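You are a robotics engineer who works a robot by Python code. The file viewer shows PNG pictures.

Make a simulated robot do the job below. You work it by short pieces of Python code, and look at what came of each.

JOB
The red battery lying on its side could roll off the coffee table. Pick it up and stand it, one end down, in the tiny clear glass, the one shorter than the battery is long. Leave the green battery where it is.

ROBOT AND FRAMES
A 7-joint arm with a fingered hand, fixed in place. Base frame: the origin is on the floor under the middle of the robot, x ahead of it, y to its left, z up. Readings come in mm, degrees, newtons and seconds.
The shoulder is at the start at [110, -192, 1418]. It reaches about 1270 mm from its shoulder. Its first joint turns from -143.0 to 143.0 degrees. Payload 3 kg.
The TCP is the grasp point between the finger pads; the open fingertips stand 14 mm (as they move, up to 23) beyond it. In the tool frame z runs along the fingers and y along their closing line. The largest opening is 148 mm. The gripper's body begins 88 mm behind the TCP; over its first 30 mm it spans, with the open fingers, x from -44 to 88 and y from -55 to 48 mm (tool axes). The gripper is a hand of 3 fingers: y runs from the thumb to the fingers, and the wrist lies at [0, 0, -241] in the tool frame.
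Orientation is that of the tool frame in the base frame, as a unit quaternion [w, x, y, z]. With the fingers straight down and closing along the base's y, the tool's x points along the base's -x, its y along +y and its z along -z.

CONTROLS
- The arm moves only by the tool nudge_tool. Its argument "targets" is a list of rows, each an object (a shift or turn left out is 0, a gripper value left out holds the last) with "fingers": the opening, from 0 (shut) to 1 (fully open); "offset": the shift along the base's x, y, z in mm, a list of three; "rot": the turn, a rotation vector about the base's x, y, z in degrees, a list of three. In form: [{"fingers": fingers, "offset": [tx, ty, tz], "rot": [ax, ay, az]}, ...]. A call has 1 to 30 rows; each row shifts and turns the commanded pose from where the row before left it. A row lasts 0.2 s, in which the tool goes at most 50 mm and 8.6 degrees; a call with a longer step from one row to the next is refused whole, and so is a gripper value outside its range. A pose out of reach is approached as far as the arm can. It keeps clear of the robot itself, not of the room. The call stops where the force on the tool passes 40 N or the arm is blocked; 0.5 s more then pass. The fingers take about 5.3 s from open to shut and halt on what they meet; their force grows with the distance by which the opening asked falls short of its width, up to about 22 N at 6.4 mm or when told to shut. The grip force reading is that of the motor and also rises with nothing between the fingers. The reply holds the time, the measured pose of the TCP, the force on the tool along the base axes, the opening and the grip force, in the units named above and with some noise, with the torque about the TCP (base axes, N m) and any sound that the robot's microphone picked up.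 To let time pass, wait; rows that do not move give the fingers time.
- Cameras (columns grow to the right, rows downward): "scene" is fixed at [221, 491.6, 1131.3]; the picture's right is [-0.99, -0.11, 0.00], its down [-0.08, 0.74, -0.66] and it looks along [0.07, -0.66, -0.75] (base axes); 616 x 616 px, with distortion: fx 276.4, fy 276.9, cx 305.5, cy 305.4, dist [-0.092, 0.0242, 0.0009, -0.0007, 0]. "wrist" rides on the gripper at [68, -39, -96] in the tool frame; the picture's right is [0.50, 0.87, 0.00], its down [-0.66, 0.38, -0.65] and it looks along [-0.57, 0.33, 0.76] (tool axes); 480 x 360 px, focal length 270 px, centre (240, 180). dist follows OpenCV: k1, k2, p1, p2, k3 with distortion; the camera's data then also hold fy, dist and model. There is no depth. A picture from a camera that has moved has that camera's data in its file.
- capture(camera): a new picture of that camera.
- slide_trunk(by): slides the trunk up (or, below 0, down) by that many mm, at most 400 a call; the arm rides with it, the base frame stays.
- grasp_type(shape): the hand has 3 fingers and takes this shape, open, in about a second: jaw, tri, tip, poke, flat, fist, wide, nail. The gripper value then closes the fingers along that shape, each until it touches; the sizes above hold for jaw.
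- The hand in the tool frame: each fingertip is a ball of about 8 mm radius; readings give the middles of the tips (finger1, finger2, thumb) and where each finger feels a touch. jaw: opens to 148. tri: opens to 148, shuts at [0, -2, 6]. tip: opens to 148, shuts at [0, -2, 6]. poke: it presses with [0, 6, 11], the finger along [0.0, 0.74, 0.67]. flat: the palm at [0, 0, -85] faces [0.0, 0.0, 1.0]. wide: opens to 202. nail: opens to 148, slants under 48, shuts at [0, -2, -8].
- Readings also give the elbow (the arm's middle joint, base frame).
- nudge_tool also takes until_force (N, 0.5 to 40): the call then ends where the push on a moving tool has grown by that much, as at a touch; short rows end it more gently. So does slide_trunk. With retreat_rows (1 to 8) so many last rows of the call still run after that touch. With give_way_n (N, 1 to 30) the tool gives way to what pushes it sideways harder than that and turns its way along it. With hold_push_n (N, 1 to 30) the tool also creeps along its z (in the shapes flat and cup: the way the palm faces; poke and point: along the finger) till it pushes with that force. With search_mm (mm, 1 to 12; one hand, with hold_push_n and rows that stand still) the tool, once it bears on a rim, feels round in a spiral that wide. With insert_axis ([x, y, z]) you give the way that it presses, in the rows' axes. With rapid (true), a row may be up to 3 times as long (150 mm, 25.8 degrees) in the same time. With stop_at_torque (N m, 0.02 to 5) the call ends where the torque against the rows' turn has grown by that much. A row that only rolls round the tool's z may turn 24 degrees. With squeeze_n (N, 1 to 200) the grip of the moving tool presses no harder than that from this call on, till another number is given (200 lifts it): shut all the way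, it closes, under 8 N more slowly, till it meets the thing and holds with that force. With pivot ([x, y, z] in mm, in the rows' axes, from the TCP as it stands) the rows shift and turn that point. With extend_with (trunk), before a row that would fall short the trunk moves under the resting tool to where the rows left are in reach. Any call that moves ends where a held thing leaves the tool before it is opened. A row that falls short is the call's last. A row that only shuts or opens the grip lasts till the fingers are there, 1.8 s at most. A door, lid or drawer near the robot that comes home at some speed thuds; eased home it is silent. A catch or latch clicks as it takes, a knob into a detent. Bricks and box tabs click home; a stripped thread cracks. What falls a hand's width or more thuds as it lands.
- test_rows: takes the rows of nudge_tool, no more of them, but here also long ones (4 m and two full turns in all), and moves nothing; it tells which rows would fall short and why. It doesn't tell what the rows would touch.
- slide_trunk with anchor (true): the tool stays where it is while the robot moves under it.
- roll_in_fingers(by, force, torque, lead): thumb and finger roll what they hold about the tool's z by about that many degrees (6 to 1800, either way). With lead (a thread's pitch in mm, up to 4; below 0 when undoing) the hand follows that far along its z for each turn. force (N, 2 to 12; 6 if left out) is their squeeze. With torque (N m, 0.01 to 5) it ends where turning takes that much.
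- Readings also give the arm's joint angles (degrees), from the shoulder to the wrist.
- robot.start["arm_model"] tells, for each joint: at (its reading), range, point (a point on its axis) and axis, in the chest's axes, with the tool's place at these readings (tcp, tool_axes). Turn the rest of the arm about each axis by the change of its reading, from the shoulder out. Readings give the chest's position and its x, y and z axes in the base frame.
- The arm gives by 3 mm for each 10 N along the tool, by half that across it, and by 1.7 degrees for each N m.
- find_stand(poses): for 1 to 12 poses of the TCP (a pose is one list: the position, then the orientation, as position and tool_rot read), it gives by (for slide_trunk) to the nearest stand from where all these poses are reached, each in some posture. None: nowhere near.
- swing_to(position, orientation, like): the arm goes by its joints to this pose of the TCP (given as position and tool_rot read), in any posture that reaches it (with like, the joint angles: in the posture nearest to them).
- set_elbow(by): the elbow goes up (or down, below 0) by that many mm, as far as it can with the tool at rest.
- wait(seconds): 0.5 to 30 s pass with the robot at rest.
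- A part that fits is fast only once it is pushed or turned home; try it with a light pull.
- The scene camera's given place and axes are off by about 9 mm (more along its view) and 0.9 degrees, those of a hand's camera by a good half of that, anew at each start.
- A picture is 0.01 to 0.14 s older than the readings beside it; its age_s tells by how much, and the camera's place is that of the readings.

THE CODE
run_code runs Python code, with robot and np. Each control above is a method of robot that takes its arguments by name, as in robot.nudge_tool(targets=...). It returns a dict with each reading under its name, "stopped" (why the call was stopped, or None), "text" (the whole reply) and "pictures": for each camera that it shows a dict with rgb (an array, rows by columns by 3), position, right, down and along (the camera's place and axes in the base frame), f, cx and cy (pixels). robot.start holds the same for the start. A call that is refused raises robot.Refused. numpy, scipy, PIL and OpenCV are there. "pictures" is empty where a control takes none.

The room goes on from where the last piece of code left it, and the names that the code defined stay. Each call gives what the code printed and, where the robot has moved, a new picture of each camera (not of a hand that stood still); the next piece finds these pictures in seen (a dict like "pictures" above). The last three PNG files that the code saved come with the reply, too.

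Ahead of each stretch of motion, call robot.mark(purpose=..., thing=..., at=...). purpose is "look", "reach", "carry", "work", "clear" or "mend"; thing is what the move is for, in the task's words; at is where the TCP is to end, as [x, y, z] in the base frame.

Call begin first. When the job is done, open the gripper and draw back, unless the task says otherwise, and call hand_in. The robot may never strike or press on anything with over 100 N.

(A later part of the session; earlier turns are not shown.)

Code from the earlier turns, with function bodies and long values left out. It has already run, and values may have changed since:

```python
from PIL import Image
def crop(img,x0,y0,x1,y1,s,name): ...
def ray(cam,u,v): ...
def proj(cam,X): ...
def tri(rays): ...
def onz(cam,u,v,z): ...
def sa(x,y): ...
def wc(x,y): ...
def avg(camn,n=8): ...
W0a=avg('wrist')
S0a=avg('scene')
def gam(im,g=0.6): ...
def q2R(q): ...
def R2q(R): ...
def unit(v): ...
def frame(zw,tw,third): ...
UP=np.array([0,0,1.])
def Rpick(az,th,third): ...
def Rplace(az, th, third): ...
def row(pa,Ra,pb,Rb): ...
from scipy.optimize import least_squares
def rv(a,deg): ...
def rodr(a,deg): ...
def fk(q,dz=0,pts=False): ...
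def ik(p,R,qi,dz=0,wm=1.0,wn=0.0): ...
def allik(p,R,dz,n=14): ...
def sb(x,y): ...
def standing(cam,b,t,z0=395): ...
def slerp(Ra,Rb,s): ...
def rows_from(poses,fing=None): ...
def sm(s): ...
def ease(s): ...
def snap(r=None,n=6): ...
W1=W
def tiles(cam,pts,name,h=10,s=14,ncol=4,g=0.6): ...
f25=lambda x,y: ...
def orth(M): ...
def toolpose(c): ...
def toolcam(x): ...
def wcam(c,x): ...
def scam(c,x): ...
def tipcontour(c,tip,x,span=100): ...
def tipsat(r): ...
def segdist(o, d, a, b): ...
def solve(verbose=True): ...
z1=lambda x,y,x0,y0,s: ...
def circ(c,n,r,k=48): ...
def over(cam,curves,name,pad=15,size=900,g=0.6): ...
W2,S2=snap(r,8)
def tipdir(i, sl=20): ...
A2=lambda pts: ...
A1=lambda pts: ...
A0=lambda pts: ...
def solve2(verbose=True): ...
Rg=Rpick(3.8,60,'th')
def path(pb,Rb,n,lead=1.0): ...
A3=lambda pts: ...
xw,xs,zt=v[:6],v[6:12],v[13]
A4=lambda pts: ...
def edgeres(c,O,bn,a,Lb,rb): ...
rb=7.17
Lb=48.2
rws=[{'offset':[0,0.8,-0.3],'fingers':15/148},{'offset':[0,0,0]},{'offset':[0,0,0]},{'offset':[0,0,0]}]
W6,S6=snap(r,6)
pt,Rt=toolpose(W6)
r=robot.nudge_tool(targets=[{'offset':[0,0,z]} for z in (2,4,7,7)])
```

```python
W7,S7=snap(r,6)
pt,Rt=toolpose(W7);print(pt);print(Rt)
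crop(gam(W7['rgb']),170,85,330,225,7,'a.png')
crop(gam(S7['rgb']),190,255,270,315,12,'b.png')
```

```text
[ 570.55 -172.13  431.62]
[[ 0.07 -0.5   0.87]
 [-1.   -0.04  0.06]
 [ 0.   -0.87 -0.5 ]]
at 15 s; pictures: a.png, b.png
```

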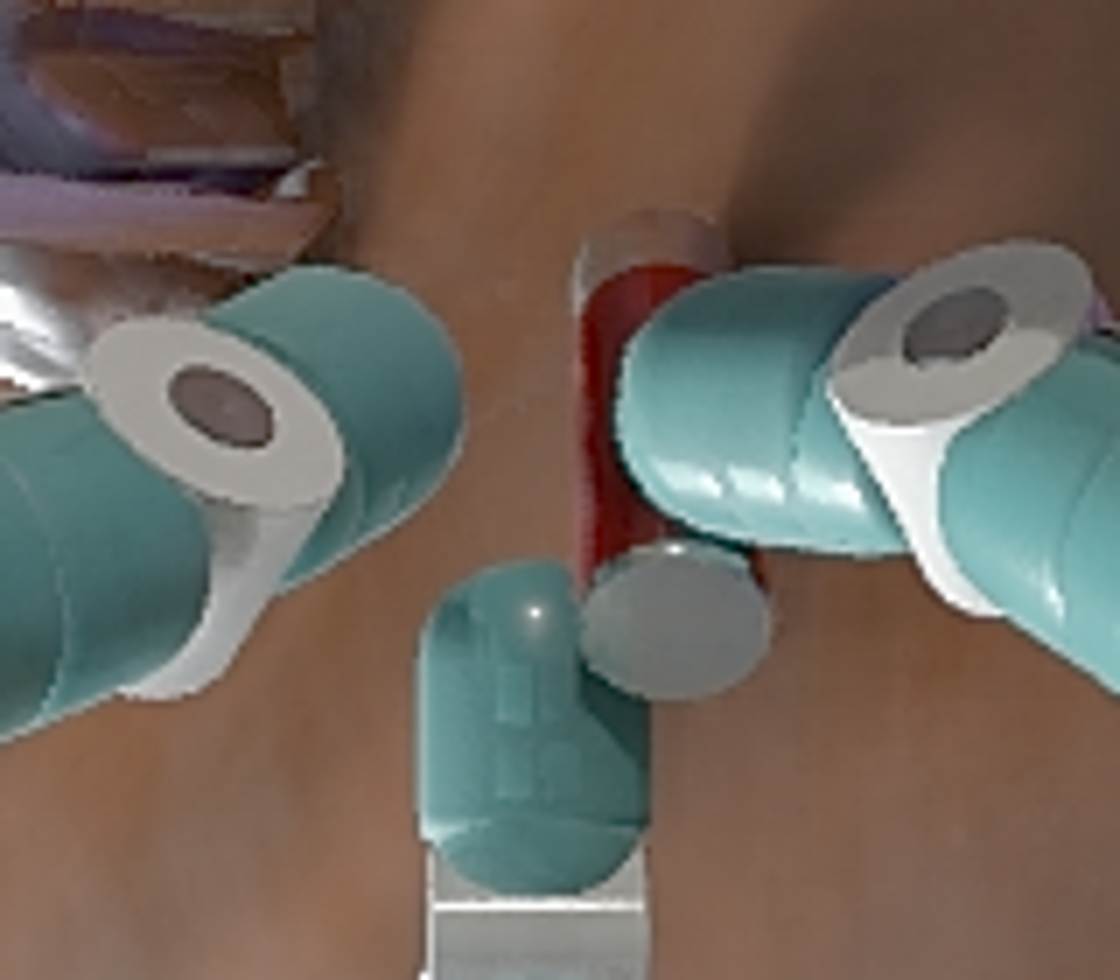

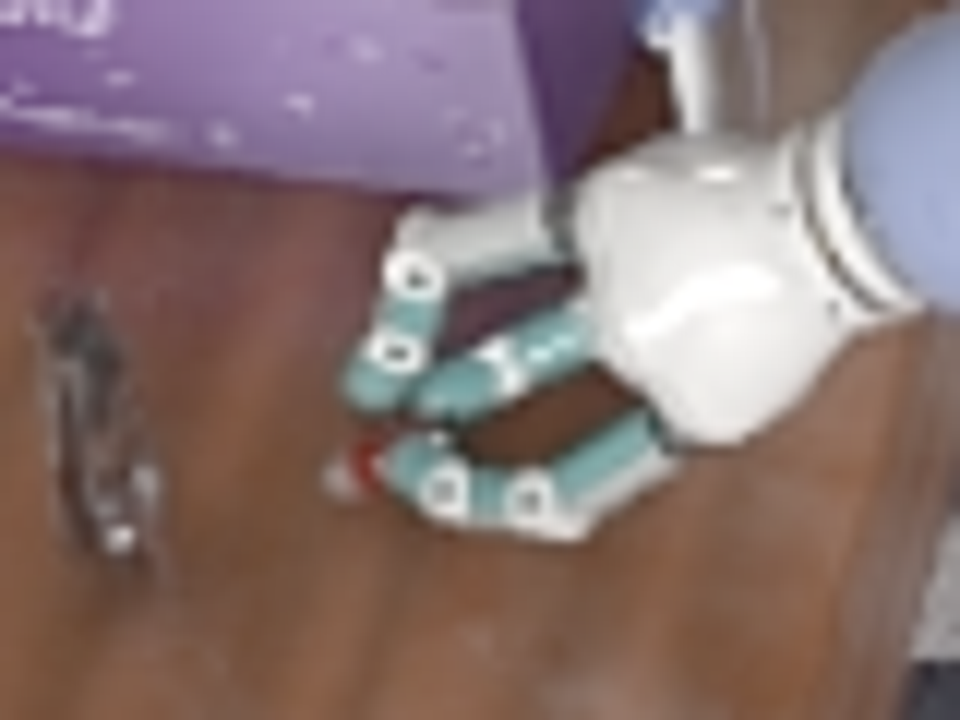

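```python
TC=toolcam(xw)
A6=lambda pts:[z1(x,y,170,85,7) for x,y in pts]
O6={'side':A6([(355,262),(470,445),(520,525),(600,648),(510,178),(560,248),(612,322)]),'pos':A6([(345,230),(360,190),(395,157),(440,143)]),'neg':A6([(625,650),(655,600),(700,565),(750,548),(783,580),(760,640),(710,677),(655,688)])}
O7={'side':A6([(574,300),(576,400),(578,500),(579,570),(767,575),(730,255)]),'pos':A6([(590,237),(625,213),(665,207),(705,218)]),'neg':A6([(582,630),(610,580),(675,553),(740,568),(771,620),(745,675),(675,701),(610,680)])}
def fitheld(O,x0):
    def geo(v):
        a_=unit([np.tan(np.radians(v[3])),-np.sin(np.radians(v[4])),np.cos(np.radians(v[4]))]);return v[:3],a_
    def f(v):
        bn,a_=geo(v);s=(np.array([0,8,6])-bn)@a_
        return np.r_[edgeres(TC,O,bn,a_,Lb,rb),((bn+s*a_)[0])/0.4]
    s=least_squares(f,x0);bn,a_=geo(s.x);sl=(np.array([0,8,6])-bn)@a_
    print(s.x,s.fun.round(1),'pinch from end',sl,'axis pt',bn+sl*a_);return bn,a_
b6=fitheld(O6,[0,12,0,0,30]);b7=fitheld(O7,[0,9,0,0,0])
bn,a_=b7;print('world',pt+Rt@bn,pt+Rt@(bn+Lb*a_),Rt@a_)
c=dict(TC);c['rgb']=W7['rgb']
over(c,[circ(bn,a_,rb),circ(bn+Lb*a_,a_,rb)]+[circ(t,t-TC['position'],8.5) for t in np.array(r['fingertips'])],'a.png',size=1200)
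```

```text
[ 0.14 13.53  0.97 -2.24 28.01] [-0.   0.2  0.3  0.1  0.5  0.3 -0.  -0.1  0.   0.1  0.5  1.1  0.5  0.  -0.3  1.6  0.1 -0.1  0.5 -0.3] pinch from end 7.036266566011495 axis pt [-0.14 10.23  7.18]
[-0.51 11.53 -0.27  1.36 -1.39] [-0.1 -0.3 -0.4 -0.5 -1.1 -0.5  0.2  0.3  0.3 -0.1  0.9  1.1  0.6  0.7  1.5  1.1  0.6  0.9 -0.9] pinch from end 6.18819334331917 axis pt [-0.37 11.68  5.92]
world [ 564.56 -172.05  421.75] [ 605.73 -170.36  396.75] [ 0.85  0.03 -0.52]
a.png 188 98 10
at 15 s; pictures: a.png
```

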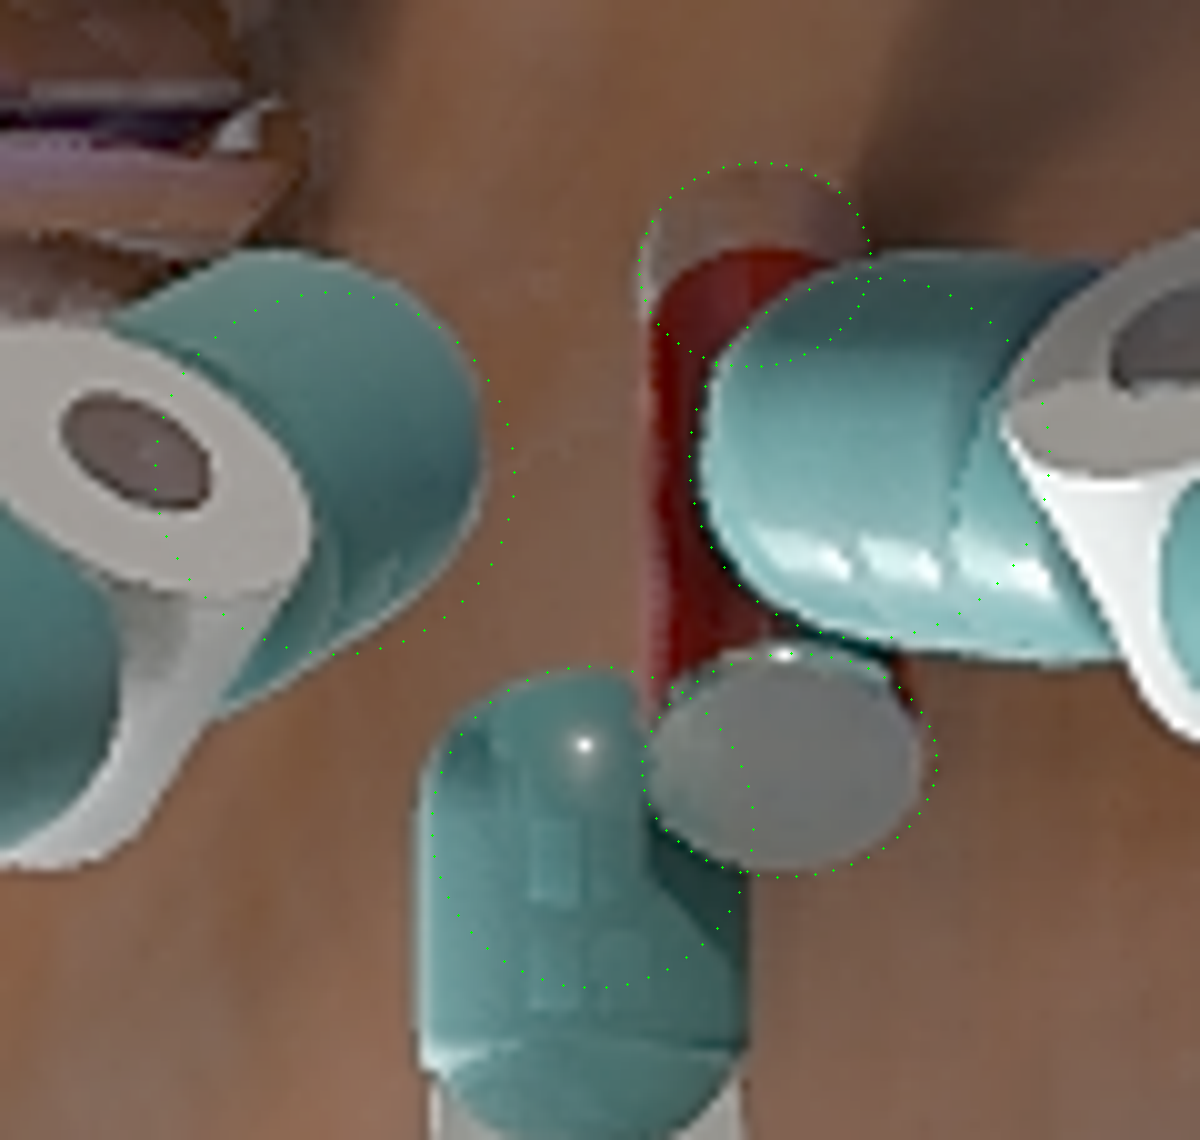

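```python
r=robot.nudge_tool(targets=[{'fingers':9.5/148},{'offset':[0,0,0]}],squeeze_n=6);print(r['text'])
```

```text
t: 16.4
position: [570.0, -173.0, 431.1]
tool_rot: [-0.366, 0.633, -0.591, 0.342]
force: [0.6, 0.4, 0.6]
mean force: [0.16, -0.13, 0.28]
wrist_torque: [0.0, -0.02, 0.02]
opening: 12.3
grip_force: 6.5
shape: jaw
fingertips: [[12.8, 3.9, 5.2], [-12.0, 4.5, 5.6], [-0.3, -8.4, 3.3]]
touch: [[7.3, 5.1, 5.6], [-6.3, 4.6, 4.8], -]
joint angles: [-52.1, -7.0, 10.4, 16.9, -72.8, -10.8, -58.3]
elbow: [162.7, -304.8, 744.4]
joints allow a turn about the tool's z of: [230.0, -120.0]
trunk travel left (down, up): [-536.0, 354.0]
chest position: [0.8, -2.0, 1334.3]
chest axes: [[1.0, 0.0, -0.0005], [0.0, 1.0, 0.0016], [0.0005, -0.0016, 1.0]]
at 16 s; pictures: scene, wrist
```

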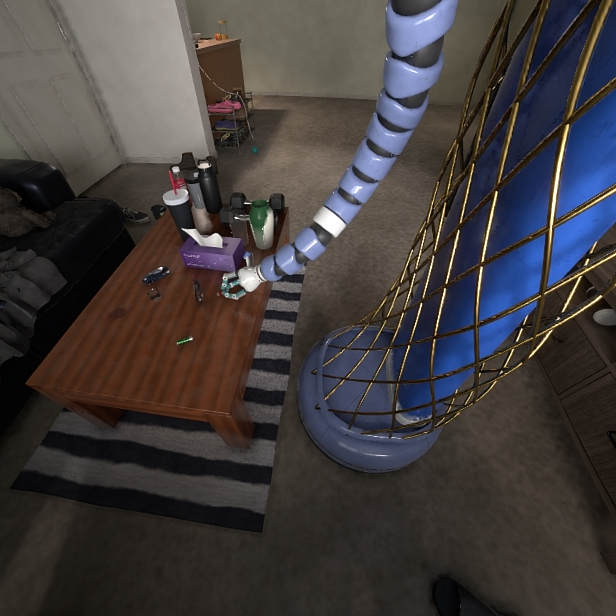

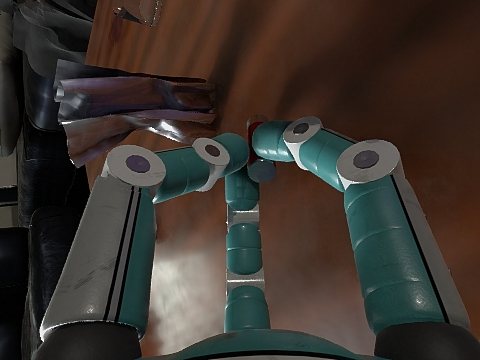

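```python
W8,S8=snap(r,6)
pt,Rt=toolpose(W8);print(pt);print(Rt)
c=dict(TC);c['rgb']=W8['rgb']
over(c,[circ(bn,a_,rb),circ(bn+Lb*a_,a_,rb)]+[circ(t,t-TC['position'],8.5) for t in np.array(r['fingertips'])],'a.png',size=1200)
crop(gam(W8['rgb']),170,85,330,225,7,'b.png')
```

```text
[ 570.45 -172.23  431.53]
[[ 0.07 -0.5   0.87]
 [-1.   -0.04  0.06]
 [ 0.   -0.87 -0.5 ]]
a.png 197 98 10
at 16 s; pictures: a.png, b.png
```

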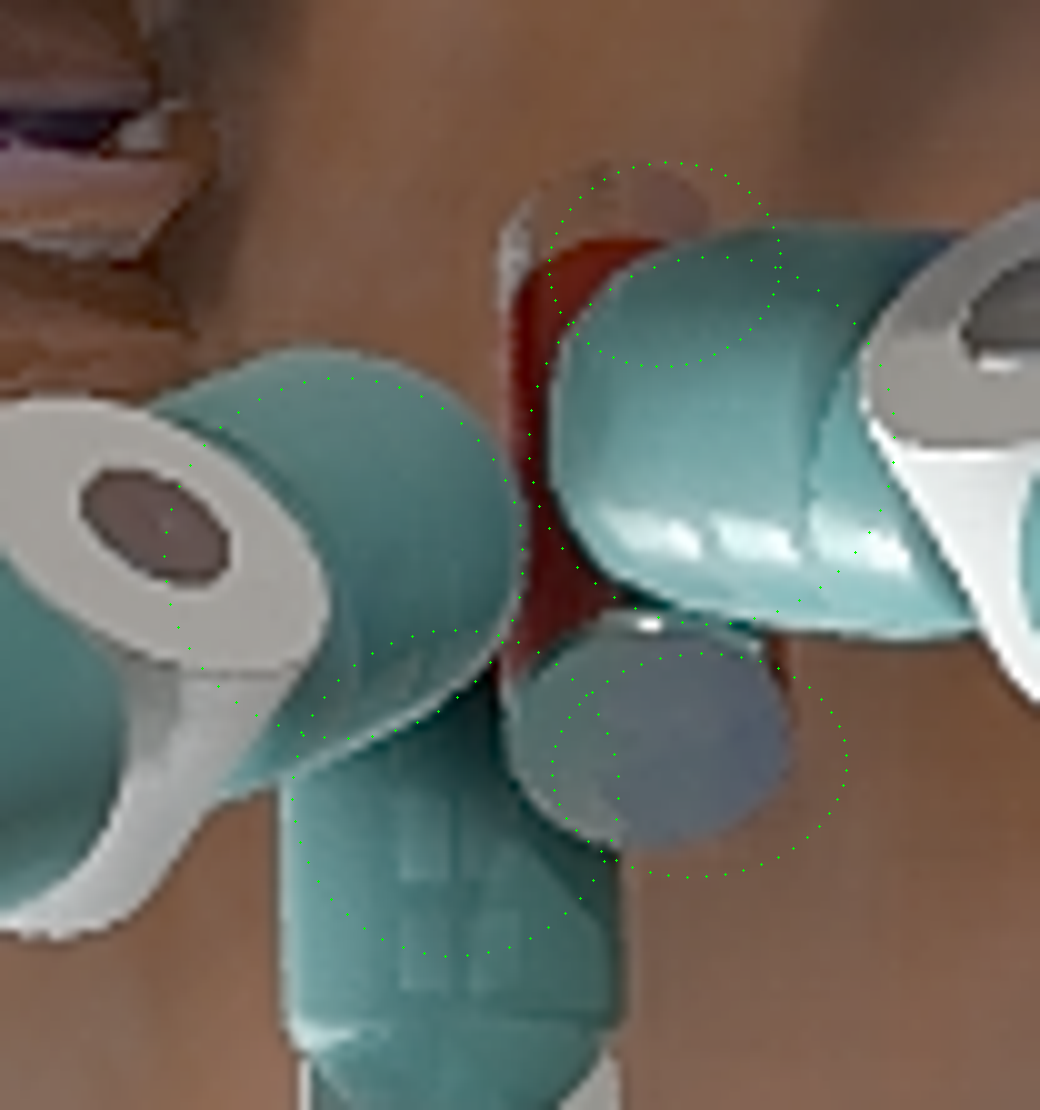

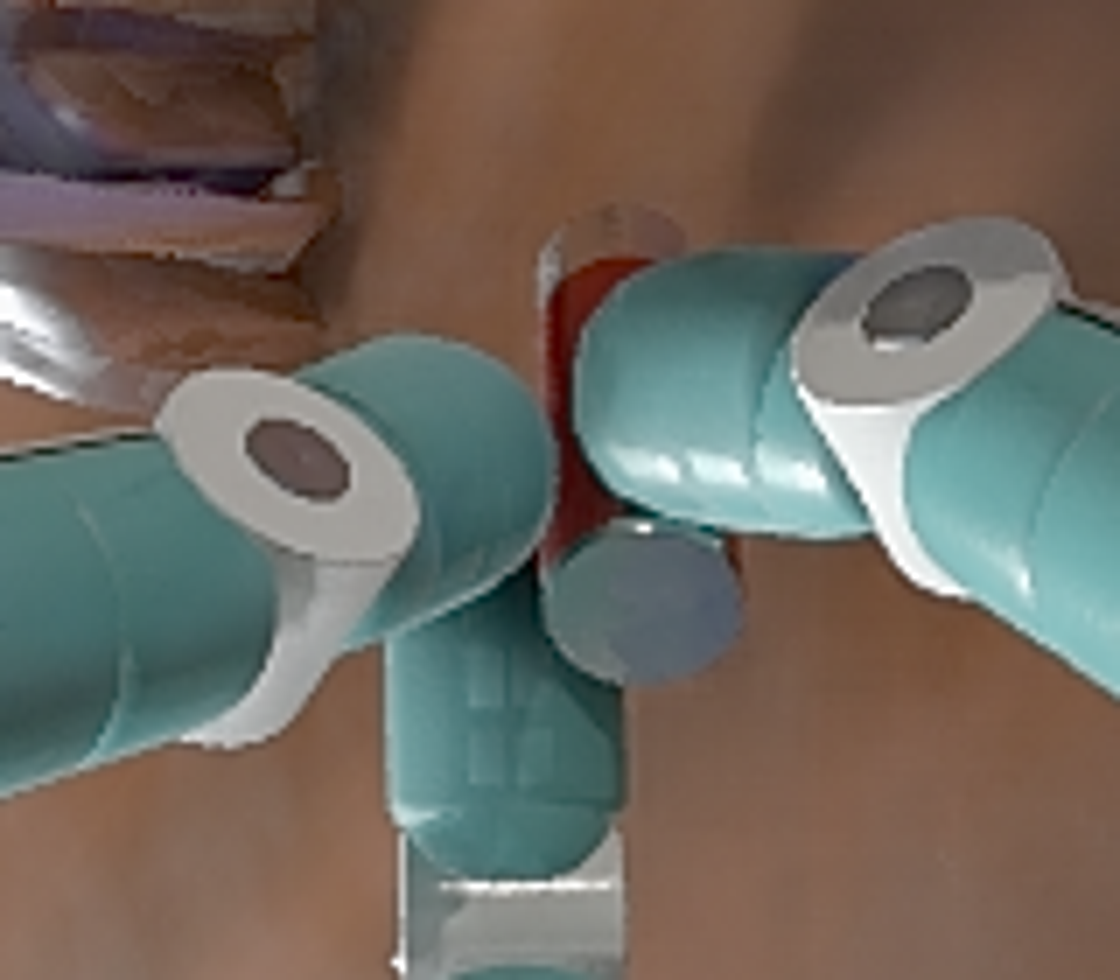

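```python
O8={'side':A6([(537,290),(540,370),(540,560),(738,560),(688,250)]),'pos':A6([(550,237),(585,210),(625,202),(665,215)]),'neg':A6([(546,610),(574,562),(640,532),(708,548),(742,600),(716,657),(645,685),(578,662)])}
bn,a_=fitheld(O8,[0,9,0,0,0]);print('world',pt+Rt@bn,pt+Rt@(bn+Lb*a_),Rt@a_)
# figurine outline
C2=wcam(W2,xw);C1=wcam(W1,xw);C0=wcam(W0a,xw);CS=scam(S0a,xs);C8=wcam(W8,xw)
for p in [(545,188),(570,270),(560,340)]: print(onz(C2,*f25(*p),390))
for p in [(568,430),(585,422),(648,468)]: print(onz(C1,*f25(*p),390))
print(tri([ray(C2,*f25(226,141)),ray(C1,*f25(494,541)),ray(C0,*z1(402,972,240,145,10))]))
G=np.array([838,-125.3,390.])
over(C8,[circ(G,UP,16.5),circ(G+[0,0,39],UP,20)],'a.png',pad=8)
```

```text
[-0.27  8.67 -0.2  -0.79 -1.12] [-0.3 -0.5  0.1 -0.6 -0.9  0.3  0.3  0.  -0.   0.5  1.1  0.7  0.9  1.1  0.9  0.7  1.2 -0.9] pinch from end 6.17944535018697 axis pt [-0.35  8.79  5.98]
world [ 565.96 -172.28  424.11] [ 607.13 -168.78  399.3 ] [ 0.85  0.07 -0.51]
[ 686.52 -144.27  390.  ]
[ 652.25 -136.19  390.  ]
[ 637.06 -117.45  390.  ]
[ 690.86 -141.42  390.  ]
[ 675.34 -148.05  390.  ]
[ 639.37 -117.63  390.  ]
(array([ 659.73, -146.53,  497.07]), [np.float64(0.23492562350085067), np.float64(1.2511782795417468), np.float64(1.0511252540223175)])
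a.png 103 -38 12
at 16 s; pictures: a.png
```

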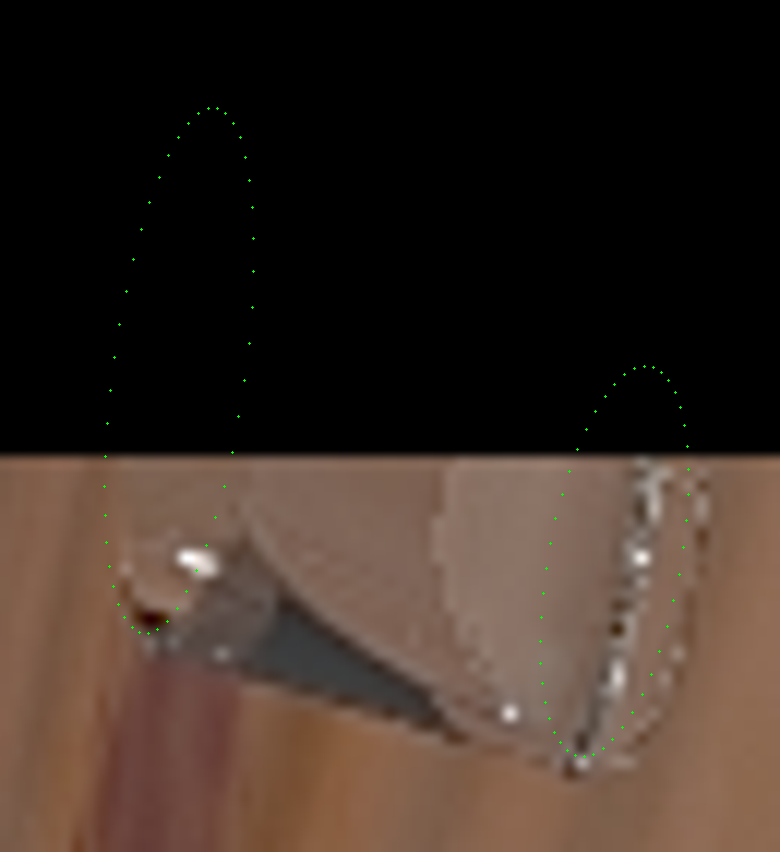

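```python
cmd=(np.array([571.3,-173.2,431.3]),Rg)
Rv=Rpick(3.8,0.5,'th')
pA=np.array([585,-180,482.]);n=11
posesA=[(cmd[0]+(pA-cmd[0])*np.array([s*s,s*s,0.75*s+0.25*sm(s)]),slerp(Rg,Rv,ease(s))) for s in np.linspace(0,1,n+1)]
print([round((p+R@(bn+Lb*a_))[2]) for p,R in posesA])
pB=np.array([846.5,-125,560.])
def bez(P,s): 
    P=[np.array(p,float) for p in P]
    while len(P)>1: P=[a*(1-s)+b*s for a,b in zip(P[:-1],P[1:])]
    return P[0]
posesB=[(bez([pA,[620,-215,555],[750,-190,575],pB],0.25*s+0.75*sm(s)),Rv) for s in np.linspace(0,1,15)]
print(np.array([p for p,R in posesB]).round())
tt=robot.test_rows(targets=rows_from(posesA)+rows_from(posesB)+[{'offset':[0,0,-55]}])['text'];print(tt)
if tt.startswith('every'):
    robot.mark(purpose='carry',thing='red battery',at=[846,-125,445])
    r=robot.nudge_tool(targets=rows_from(posesA));print(r['text']);cmd=posesA[-1]
```

```text
[399, 401, 402, 404, 406, 409, 412, 416, 420, 425, 430, 434]
[[ 585. -180.  482.]
 [ 588. -183.  488.]
 [ 595. -187.  498.]
 [ 605. -191.  510.]
 [ 621. -195.  523.]
 [ 641. -196.  535.]
 [ 665. -194.  546.]
 [ 693. -190.  554.]
 [ 722. -183.  560.]
 [ 752. -173.  563.]
 [ 779. -162.  565.]
 [ 804. -150.  564.]
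 [ 824. -139.  563.]
 [ 838. -131.  561.]
 [ 846. -125.  560.]]
would fall short: row 20, 21, 22, 23, 24, 25, 26 (row 20: joint 7 at its end (1 is at the shoulder); short by 20.0 mm and 0.0 degrees; the last pose is in reach with the trunk moved by -100.0 mm; with extend_with the robot looks for a place from which the rows are in reach)
fingertips at the last pose, as now bent (base frame): [[842.0, -139.0, 499.0], [841.0, -114.0, 499.0], [854.0, -125.0, 501.0]]
at 16 s; pictures: scene, wrist
```

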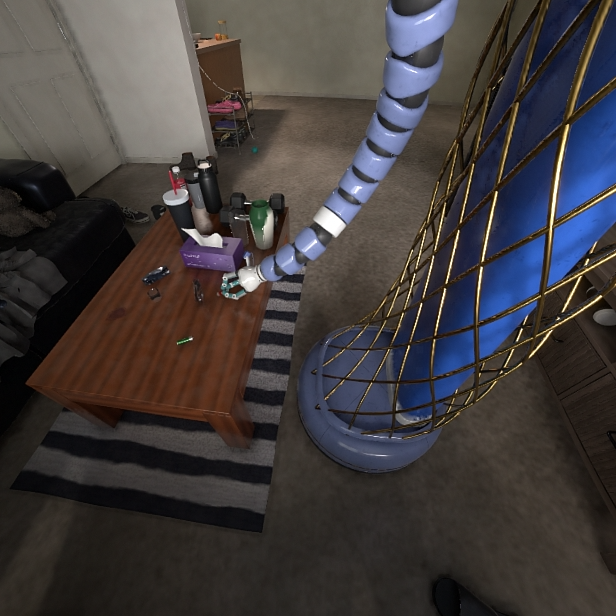

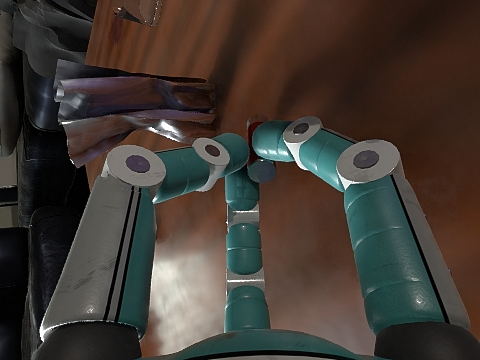

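```python
W9,S9=snap(r,6)
pt,Rt=toolpose(W9);print(pt);print(Rt)
c=dict(TC);c['rgb']=W9['rgb']
over(c,[circ(bn,a_,rb),circ(bn+Lb*a_,a_,rb)],'a.png',size=1000)
crop(gam(W9['rgb']),170,85,330,225,7,'b.png')
crop(gam(S9['rgb']),180,235,260,305,12,'c.png')
```

```text
[ 570.45 -172.23  431.53]
[[ 0.07 -0.5   0.87]
 [-1.   -0.04  0.06]
 [ 0.   -0.87 -0.5 ]]
a.png 230 98 9
at 16 s; pictures: a.png, b.png, c.png
```

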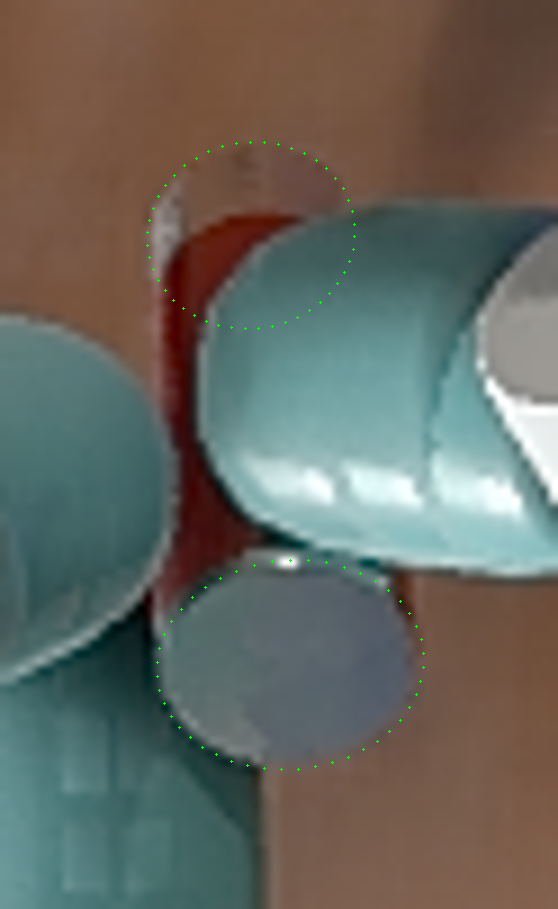

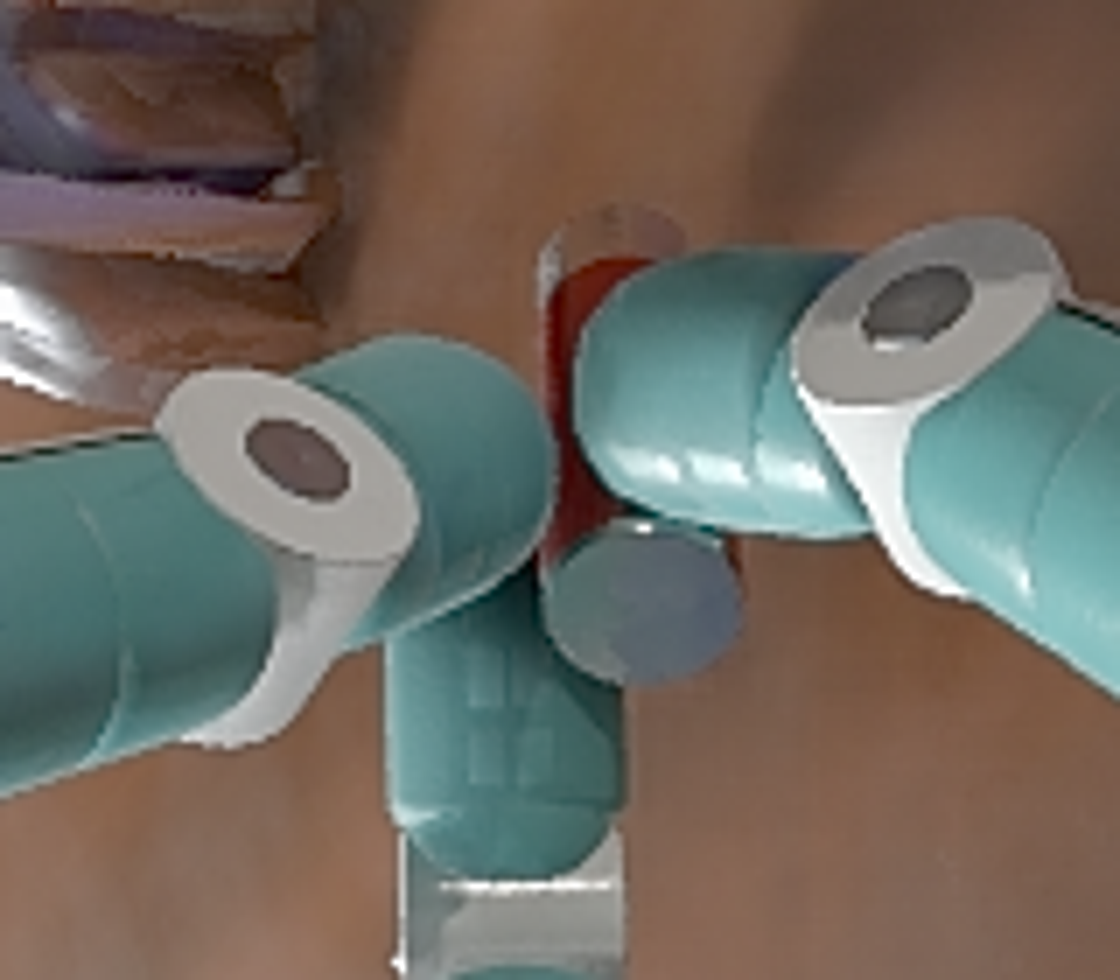

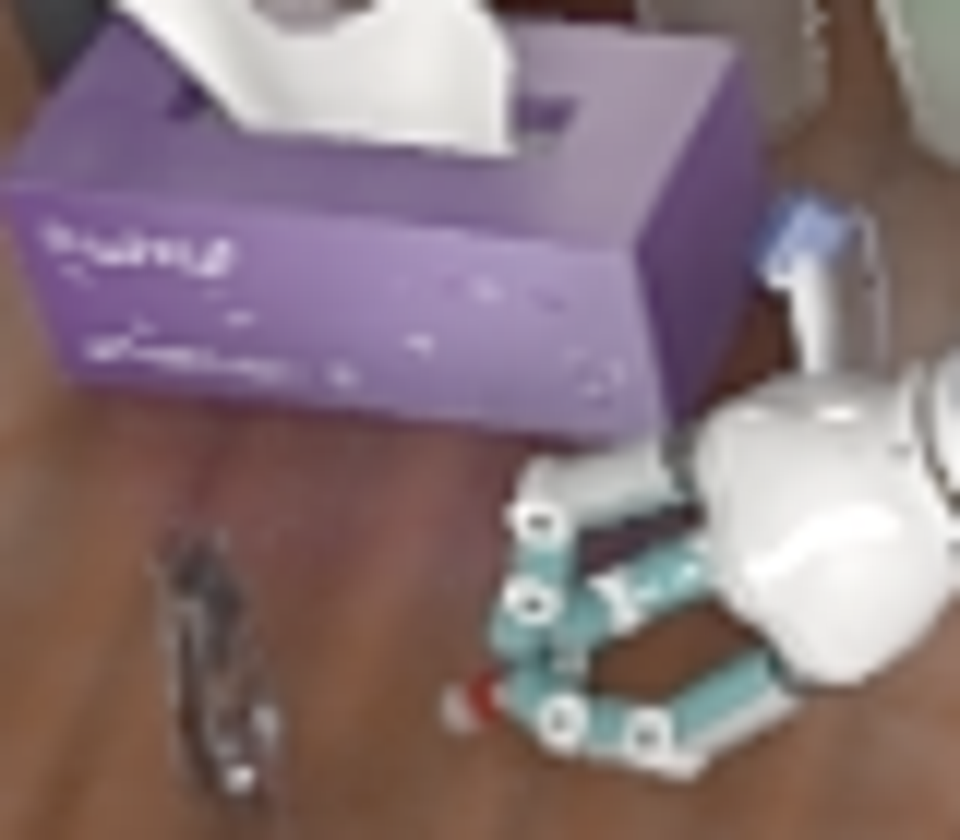

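```python
for yA,yB in ((-15,-45),(-20,-75),(-25,-100)):
    RA=rv(UP,yA)@Rv;RB=rv(UP,yB)@Rv
    pB=np.array([838,-125,0])-RB@np.array([-.3,8.8,0]);pB[2]=560
    posesA=[(cmd[0]+(pA-cmd[0])*np.array([s*s,s*s,0.75*s+0.25*sm(s)]),rv(UP,yA*s**3)@slerp(Rg,Rv,ease(s))) for s in np.linspace(0,1,n+1)]
    posesB=[(bez([pA,[620,-215,555],[750,-190,575],pB],0.25*s+0.75*sm(s)),slerp(RA,RB,ease(s))) for s in np.linspace(0,1,15)]
    print(yA,yB,robot.test_rows(targets=rows_from(posesA)+rows_from(posesB)+[{'offset':[0,0,-15]}]*5)['text'])
    print(ik(pB,RB,np.array([-30,10,15,10,10,-20,-120.]),0))
```

```text
-15 -45 would fall short: row 26, 27, 28, 29, 30 (row 26: the arm can't take that pose from this posture; short by 16.0 mm and 0.0 degrees; the last pose is in reach with the trunk moved by -100.0 mm; with extend_with the robot looks for a place from which the rows are in reach)
fingertips at the last pose, as now bent (base frame): [[832.0, -139.0, 479.0], [848.0, -120.0, 479.0], [850.0, -137.0, 481.0]]
(array([  -4.75,   21.26,   -0.09,    0.49,   -0.49,  -21.63, -133.68]), np.float64(2.78651938817397))
-20 -75 would fall short: row 26, 27, 28, 29, 30 (row 26: the arm can't take that pose from this posture; short by 12.0 mm and 0.0 degrees; the last pose is in reach with the trunk moved by -100.0 mm; with extend_with the robot looks for a place from which the rows are in reach)
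fingertips at the last pose, as now bent (base frame): [[826.0, -135.0, 479.0], [850.0, -127.0, 479.0], [842.0, -142.0, 481.0]]
(array([  -4.67,   21.25,   -0.08,    0.5 ,   -0.61,  -21.81, -103.74]), np.float64(1.0754027325280011))
-25 -100 would fall short: row 26, 27, 28, 29, 30 (row 26: the arm can't take that pose from this posture; short by 7.0 mm and 0.0 degrees; the last pose is in reach with the trunk moved by -100.0 mm; with extend_with the robot looks for a place from which the rows are in reach)
fingertips at the last pose, as now bent (base frame): [[823.0, -129.0, 479.0], [848.0, -132.0, 479.0], [835.0, -143.0, 481.0]]
(array([ -0.5 ,  21.69,  -2.63,  -0.3 ,  -3.01, -21.36, -77.21]), np.float64(0.008818285616273493))
at 16 s; pictures: scene, wrist
```

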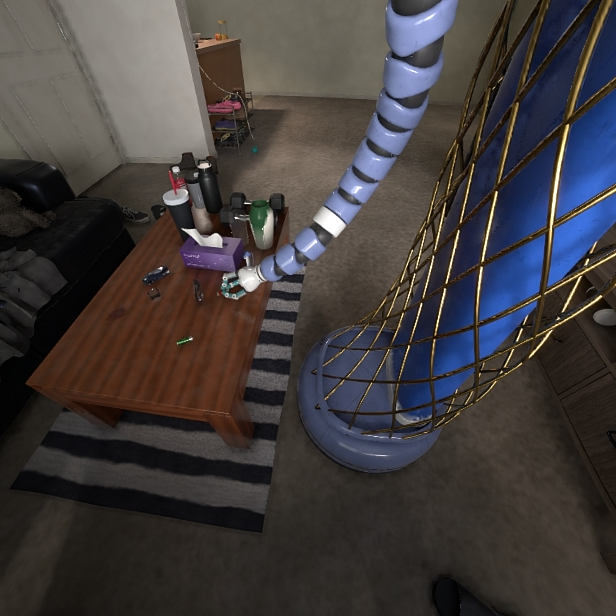

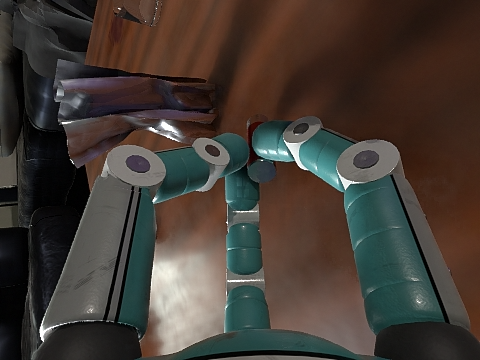

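```python
yA,yB=-20,-75
RA=rv(UP,yA)@Rv;RB=rv(UP,yB)@Rv
posesA=[(cmd[0]+(pA-cmd[0])*np.array([s*s,s*s,0.75*s+0.25*sm(s)]),rv(UP,yA*s**3)@slerp(Rg,Rv,ease(s))) for s in np.linspace(0,1,n+1)]
robot.mark(purpose='carry',thing='red battery',at=[841,-133,445])
r=robot.nudge_tool(targets=rows_from(posesA));print(r['text']);cmd=posesA[-1]
```

```text
t: 19.2
position: [584.3, -181.6, 481.7]
tool_rot: [0.002, -0.6, 0.8, -0.002]
force: [-0.2, -0.5, -1.0]
wrist_torque: [0.01, -0.03, 0.03]
opening: 12.2
grip_force: 5.9
shape: jaw
fingertips: [[12.8, 3.9, 5.2], [-12.0, 4.5, 5.6], [-0.3, -8.4, 3.3]]
touch: [[7.0, 4.3, 4.6], [-6.2, 5.3, 5.4], -]
joint angles: [-44.3, -1.3, 28.8, 18.5, 59.3, -25.8, -133.2]
elbow: [373.0, -300.6, 872.2]
joints allow a turn about the tool's z of: [360.0, -40.0]
trunk travel left (down, up): [-536.0, 354.0]
chest position: [1.1, -2.0, 1333.6]
chest axes: [[1.0, 0.0, -0.0011], [0.0, 1.0, 0.0015], [0.0011, -0.0015, 1.0]]
at 19 s; pictures: scene, wrist
```

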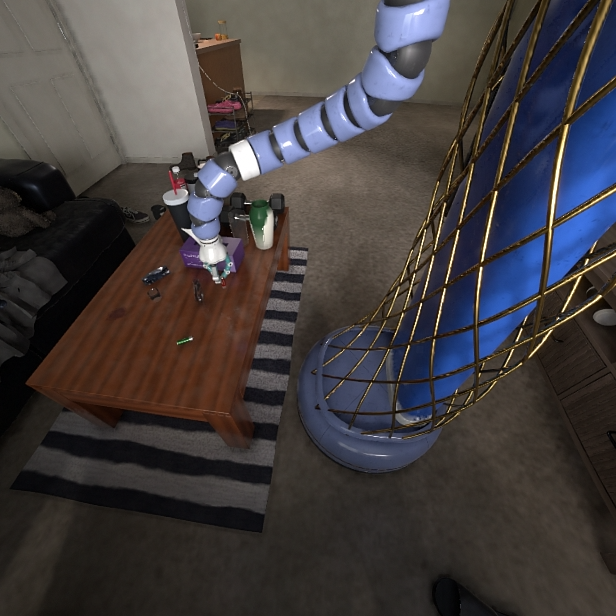

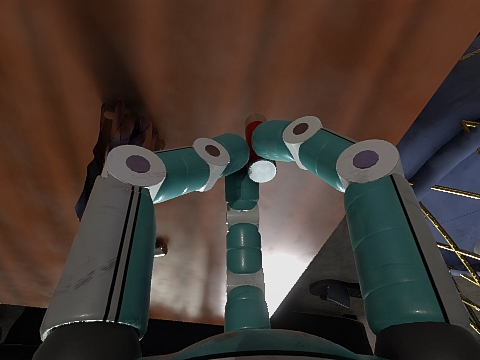

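```python
W9,S9=snap(r,6)
pt,Rt=toolpose(W9);print(pt);print(Rt)
c=dict(TC);c['rgb']=W9['rgb']
over(c,[circ(bn,a_,rb),circ(bn+Lb*a_,a_,rb)],'a.png',size=1000)
crop(gam(W9['rgb']),170,85,330,225,7,'b.png')
crop(gam(S9['rgb']),180,235,260,305,12,'c.png')
```

```text
[ 582.44 -179.28  482.09]
[[-0.28 -0.96  0.01]
 [-0.96  0.28 -0.  ]
 [ 0.   -0.01 -1.  ]]
a.png 230 98 9
at 19 s; pictures: a.png, b.png, c.png
```

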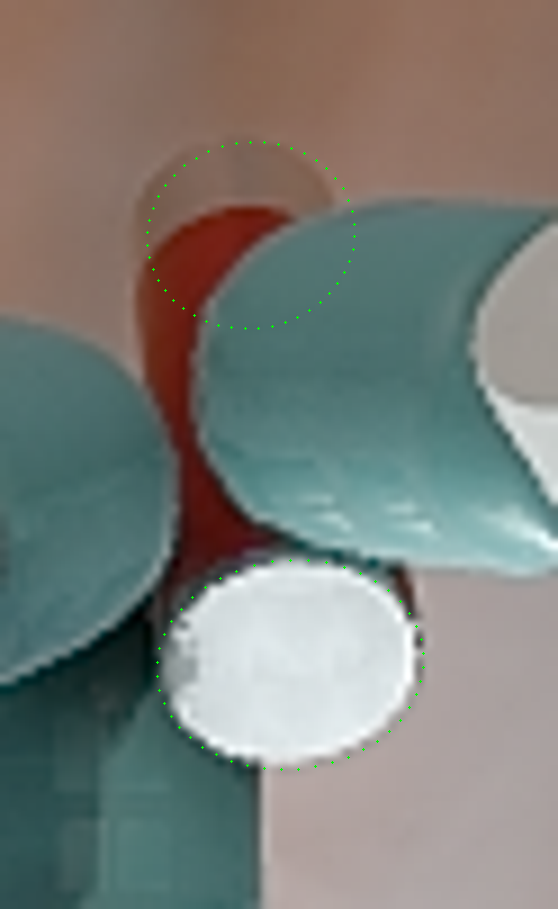

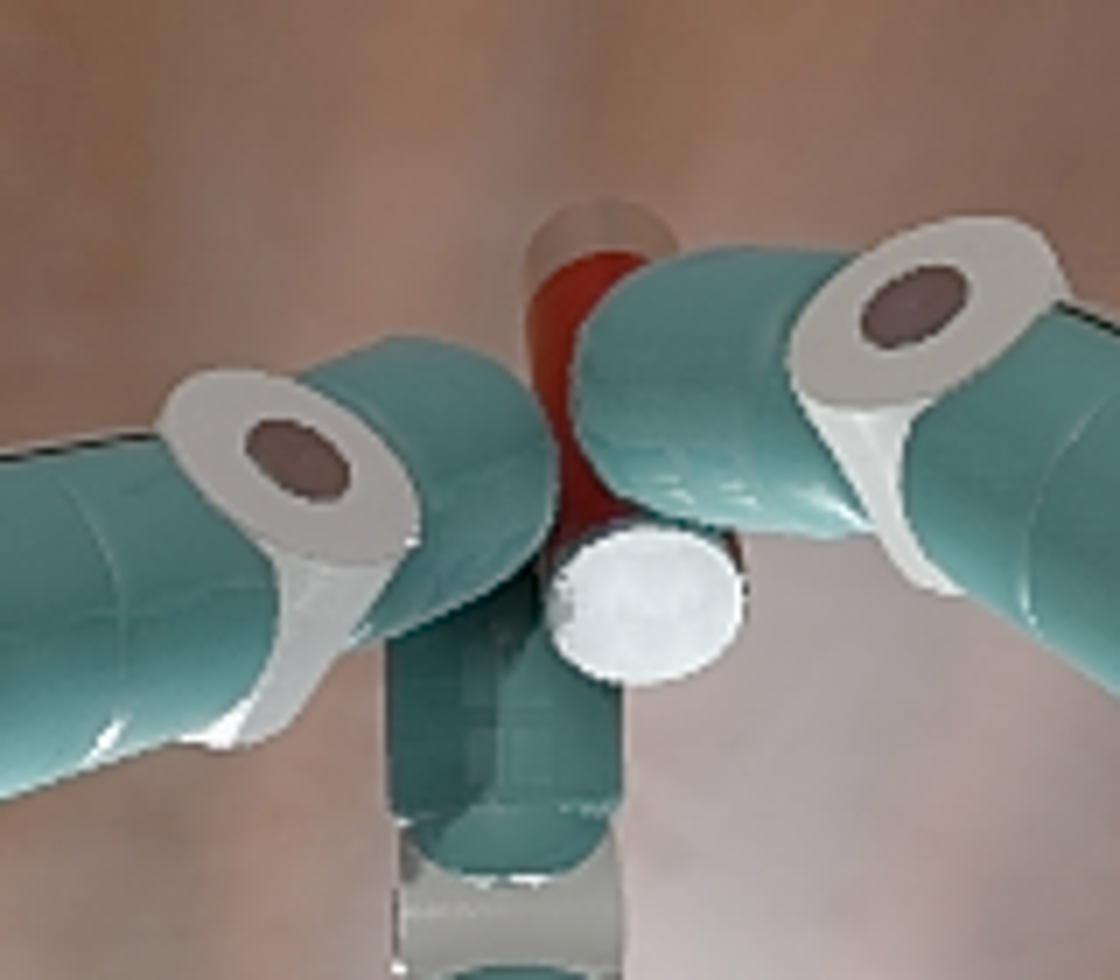

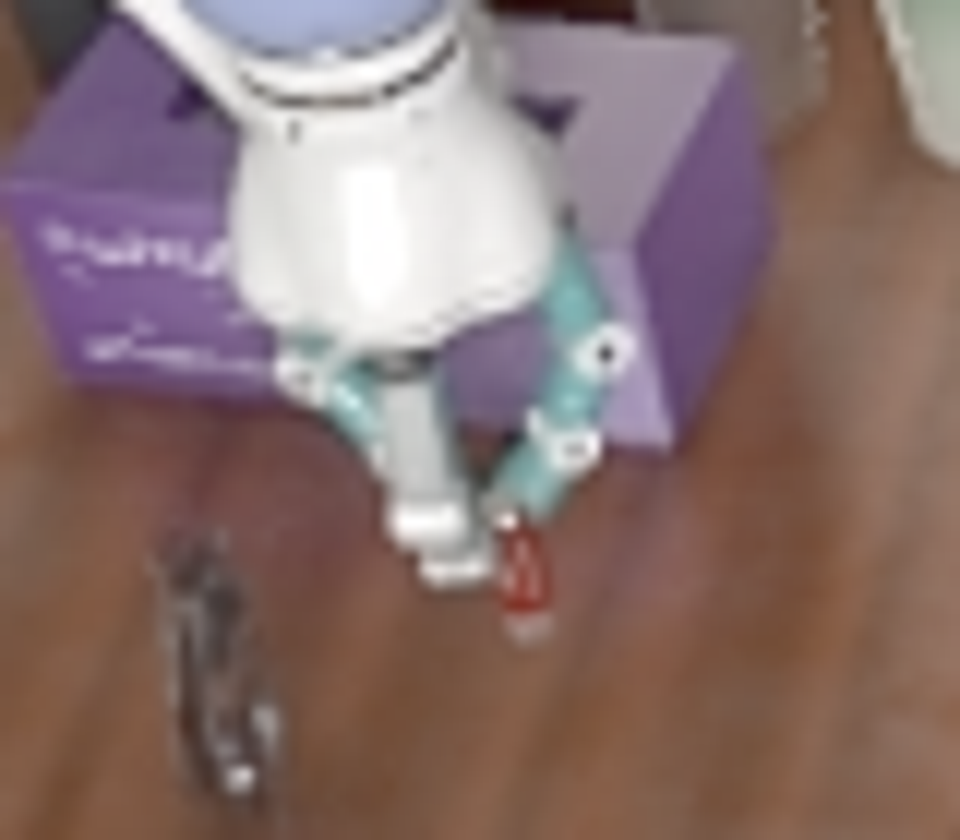

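```python
qn=np.array(r['joint angles'])
print(robot.find_stand(poses=[[841,-133,435]+R2q(RB)])['text'])
for dz in (-170,-190):
    q,e=ik(pA,RA,qn,dz);print(dz,q,e,fk(q,dz,True)[2][:,2].min(),ik(np.array([841,-133,438.]),RB,q,dz))
r=robot.slide_trunk(by=-185,anchor=True);print(r['text'])
```

```text
by: -400.0
-170 [ -15.18    1.83   28.83   28.52   61.58  -35.8  -127.52] 0.04426951761101979 662.6665077578718 (array([ -30.5 ,   22.3 ,   15.97,   -0.52,   12.39,  -22.78, -112.73]), np.float64(0.012449188584094042))
-190 [ -13.35    2.31   29.41   29.24   64.17  -36.53 -126.21] 0.04836447376396139 662.6644212409815 (array([ -35.14,   22.89,   19.  ,   -1.01,   13.37,  -23.06, -114.49]), np.float64(0.01842135144291662))
t: 22.3
position: [584.6, -180.3, 480.3]
tool_rot: [0.003, -0.6, 0.8, -0.004]
force: [0.7, -0.4, 0.1]
wrist_torque: [0.03, -0.04, 0.01]
opening: 12.2
grip_force: 6.0
shape: jaw
fingertips: [[12.8, 3.9, 5.2], [-12.0, 4.5, 5.6], [-0.3, -8.4, 3.3]]
touch: [[7.3, 4.6, 5.0], [-5.9, 5.0, 5.2], -]
joint angles: [-20.6, 1.2, 36.1, 27.7, 74.1, -33.1, -123.1]
elbow: [381.2, -353.4, 799.5]
trunk travel left (down, up): [-351.0, 539.0]
chest position: [0.7, -2.0, 1150.6]
chest axes: [[1.0, 0.0, -0.0012], [0.0, 1.0, 0.0016], [0.0012, -0.0016, 1.0]]
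at 22 s; pictures: scene, wrist
```

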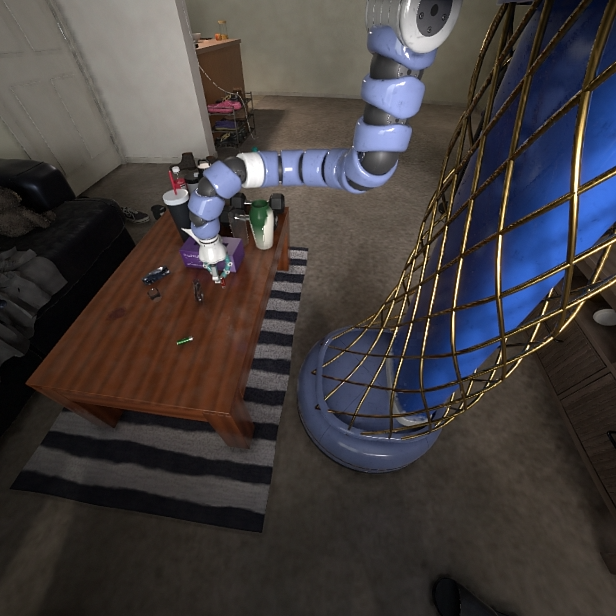

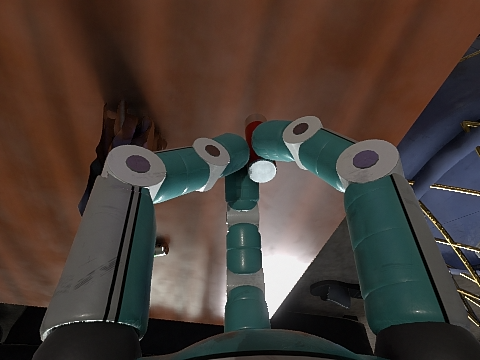

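```python
pt,Rt=toolpose(seen['wrist']);print(pt)
pA2=pt.copy()
pB=np.array([838,-125,0])-RB@np.array([-.3,8.3,0]);pB[2]=497
posesB=[(bez([pA2,[620,-222,545],[770,-180,545],pB],0.3*s+0.7*sm(s)),slerp(RA,RB,ease(s))) for s in np.linspace(0,1,16)]
print(np.array([p for p,R in posesB]).round())
tt=robot.test_rows(targets=rows_from(posesB)+[{'offset':[0,0,-15]}]*4)['text'];print(tt)
if tt.startswith('every'):
    r=robot.nudge_tool(targets=rows_from(posesB));print(r['text']);cmd=posesB[-1]
```

```text
[ 582.93 -179.33  482.79]
[[ 583. -179.  483.]
 [ 586. -183.  488.]
 [ 593. -187.  496.]
 [ 603. -192.  504.]
 [ 618. -196.  513.]
 [ 637. -197.  521.]
 [ 660. -196.  527.]
 [ 686. -192.  530.]
 [ 713. -187.  531.]
 [ 740. -179.  530.]
 [ 766. -170.  526.]
 [ 789. -160.  520.]
 [ 809. -151.  514.]
 [ 824. -143.  507.]
 [ 834. -137.  501.]
 [ 840. -133.  497.]]
every row is in reach
fingertips at the last pose, as now bent (base frame): [[827.0, -134.0, 431.0], [851.0, -126.0, 431.0], [844.0, -141.0, 433.0]]
t: 26.0
position: [841.3, -133.5, 495.6]
tool_rot: [-0.001, -0.163, 0.987, -0.003]
force: [0.7, -0.7, 0.8]
wrist_torque: [-0.04, 0.01, -0.02]
opening: 12.2
grip_force: 6.2
shape: jaw
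fingertips: [[12.8, 3.9, 5.2], [-12.0, 4.5, 5.6], [-0.3, -8.4, 3.3]]
touch: [[7.1, 5.1, 4.8], [-5.6, 4.5, 5.1], -]
joint angles: [-41.2, 18.4, 23.9, 6.4, 24.5, -30.1, -109.5]
elbow: [582.0, -128.1, 845.1]
joints allow a turn about the tool's z of: [290.0, -60.0]
trunk travel left (down, up): [-351.0, 539.0]
chest position: [1.5, -2.1, 1150.1]
chest axes: [[1.0, 0.0001, -0.002], [-0.0001, 1.0, 0.0009], [0.002, -0.0009, 1.0]]
at 26 s; pictures: scene, wrist
```

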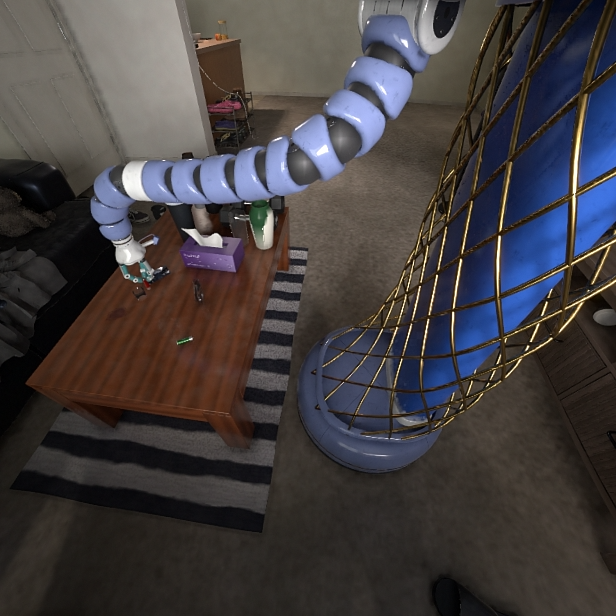

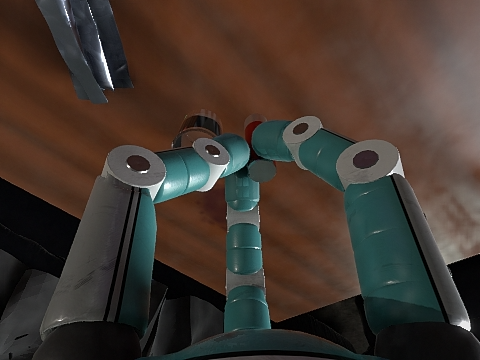

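```python
W10,S10=snap(r,8)
pt,Rt=toolpose(W10);print(pt);print(Rt)
C10=wcam(W10,xw)
ims=[Image.fromarray(gam(s['rgb']).astype('uint8')).crop((105,250,185,330)).resize((720,720),Image.BICUBIC) for s in (S9,S10)]
o=Image.new('RGB',(1440,720));o.paste(ims[0],(0,0));o.paste(ims[1],(720,0));o.save('a.png')
crop(gam(W10['rgb']),150,80,300,200,8,'b.png')
print(proj(C10,[G,G+[0,0,39]]))
```

```text
[ 840.82 -132.77  496.44]
[[-0.95 -0.32 -0.  ]
 [-0.32  0.95 -0.01]
 [ 0.   -0.01 -1.  ]]
[[253.05  85.18]
 [255.18 107.6 ]]
at 26 s; pictures: a.png, b.png
```

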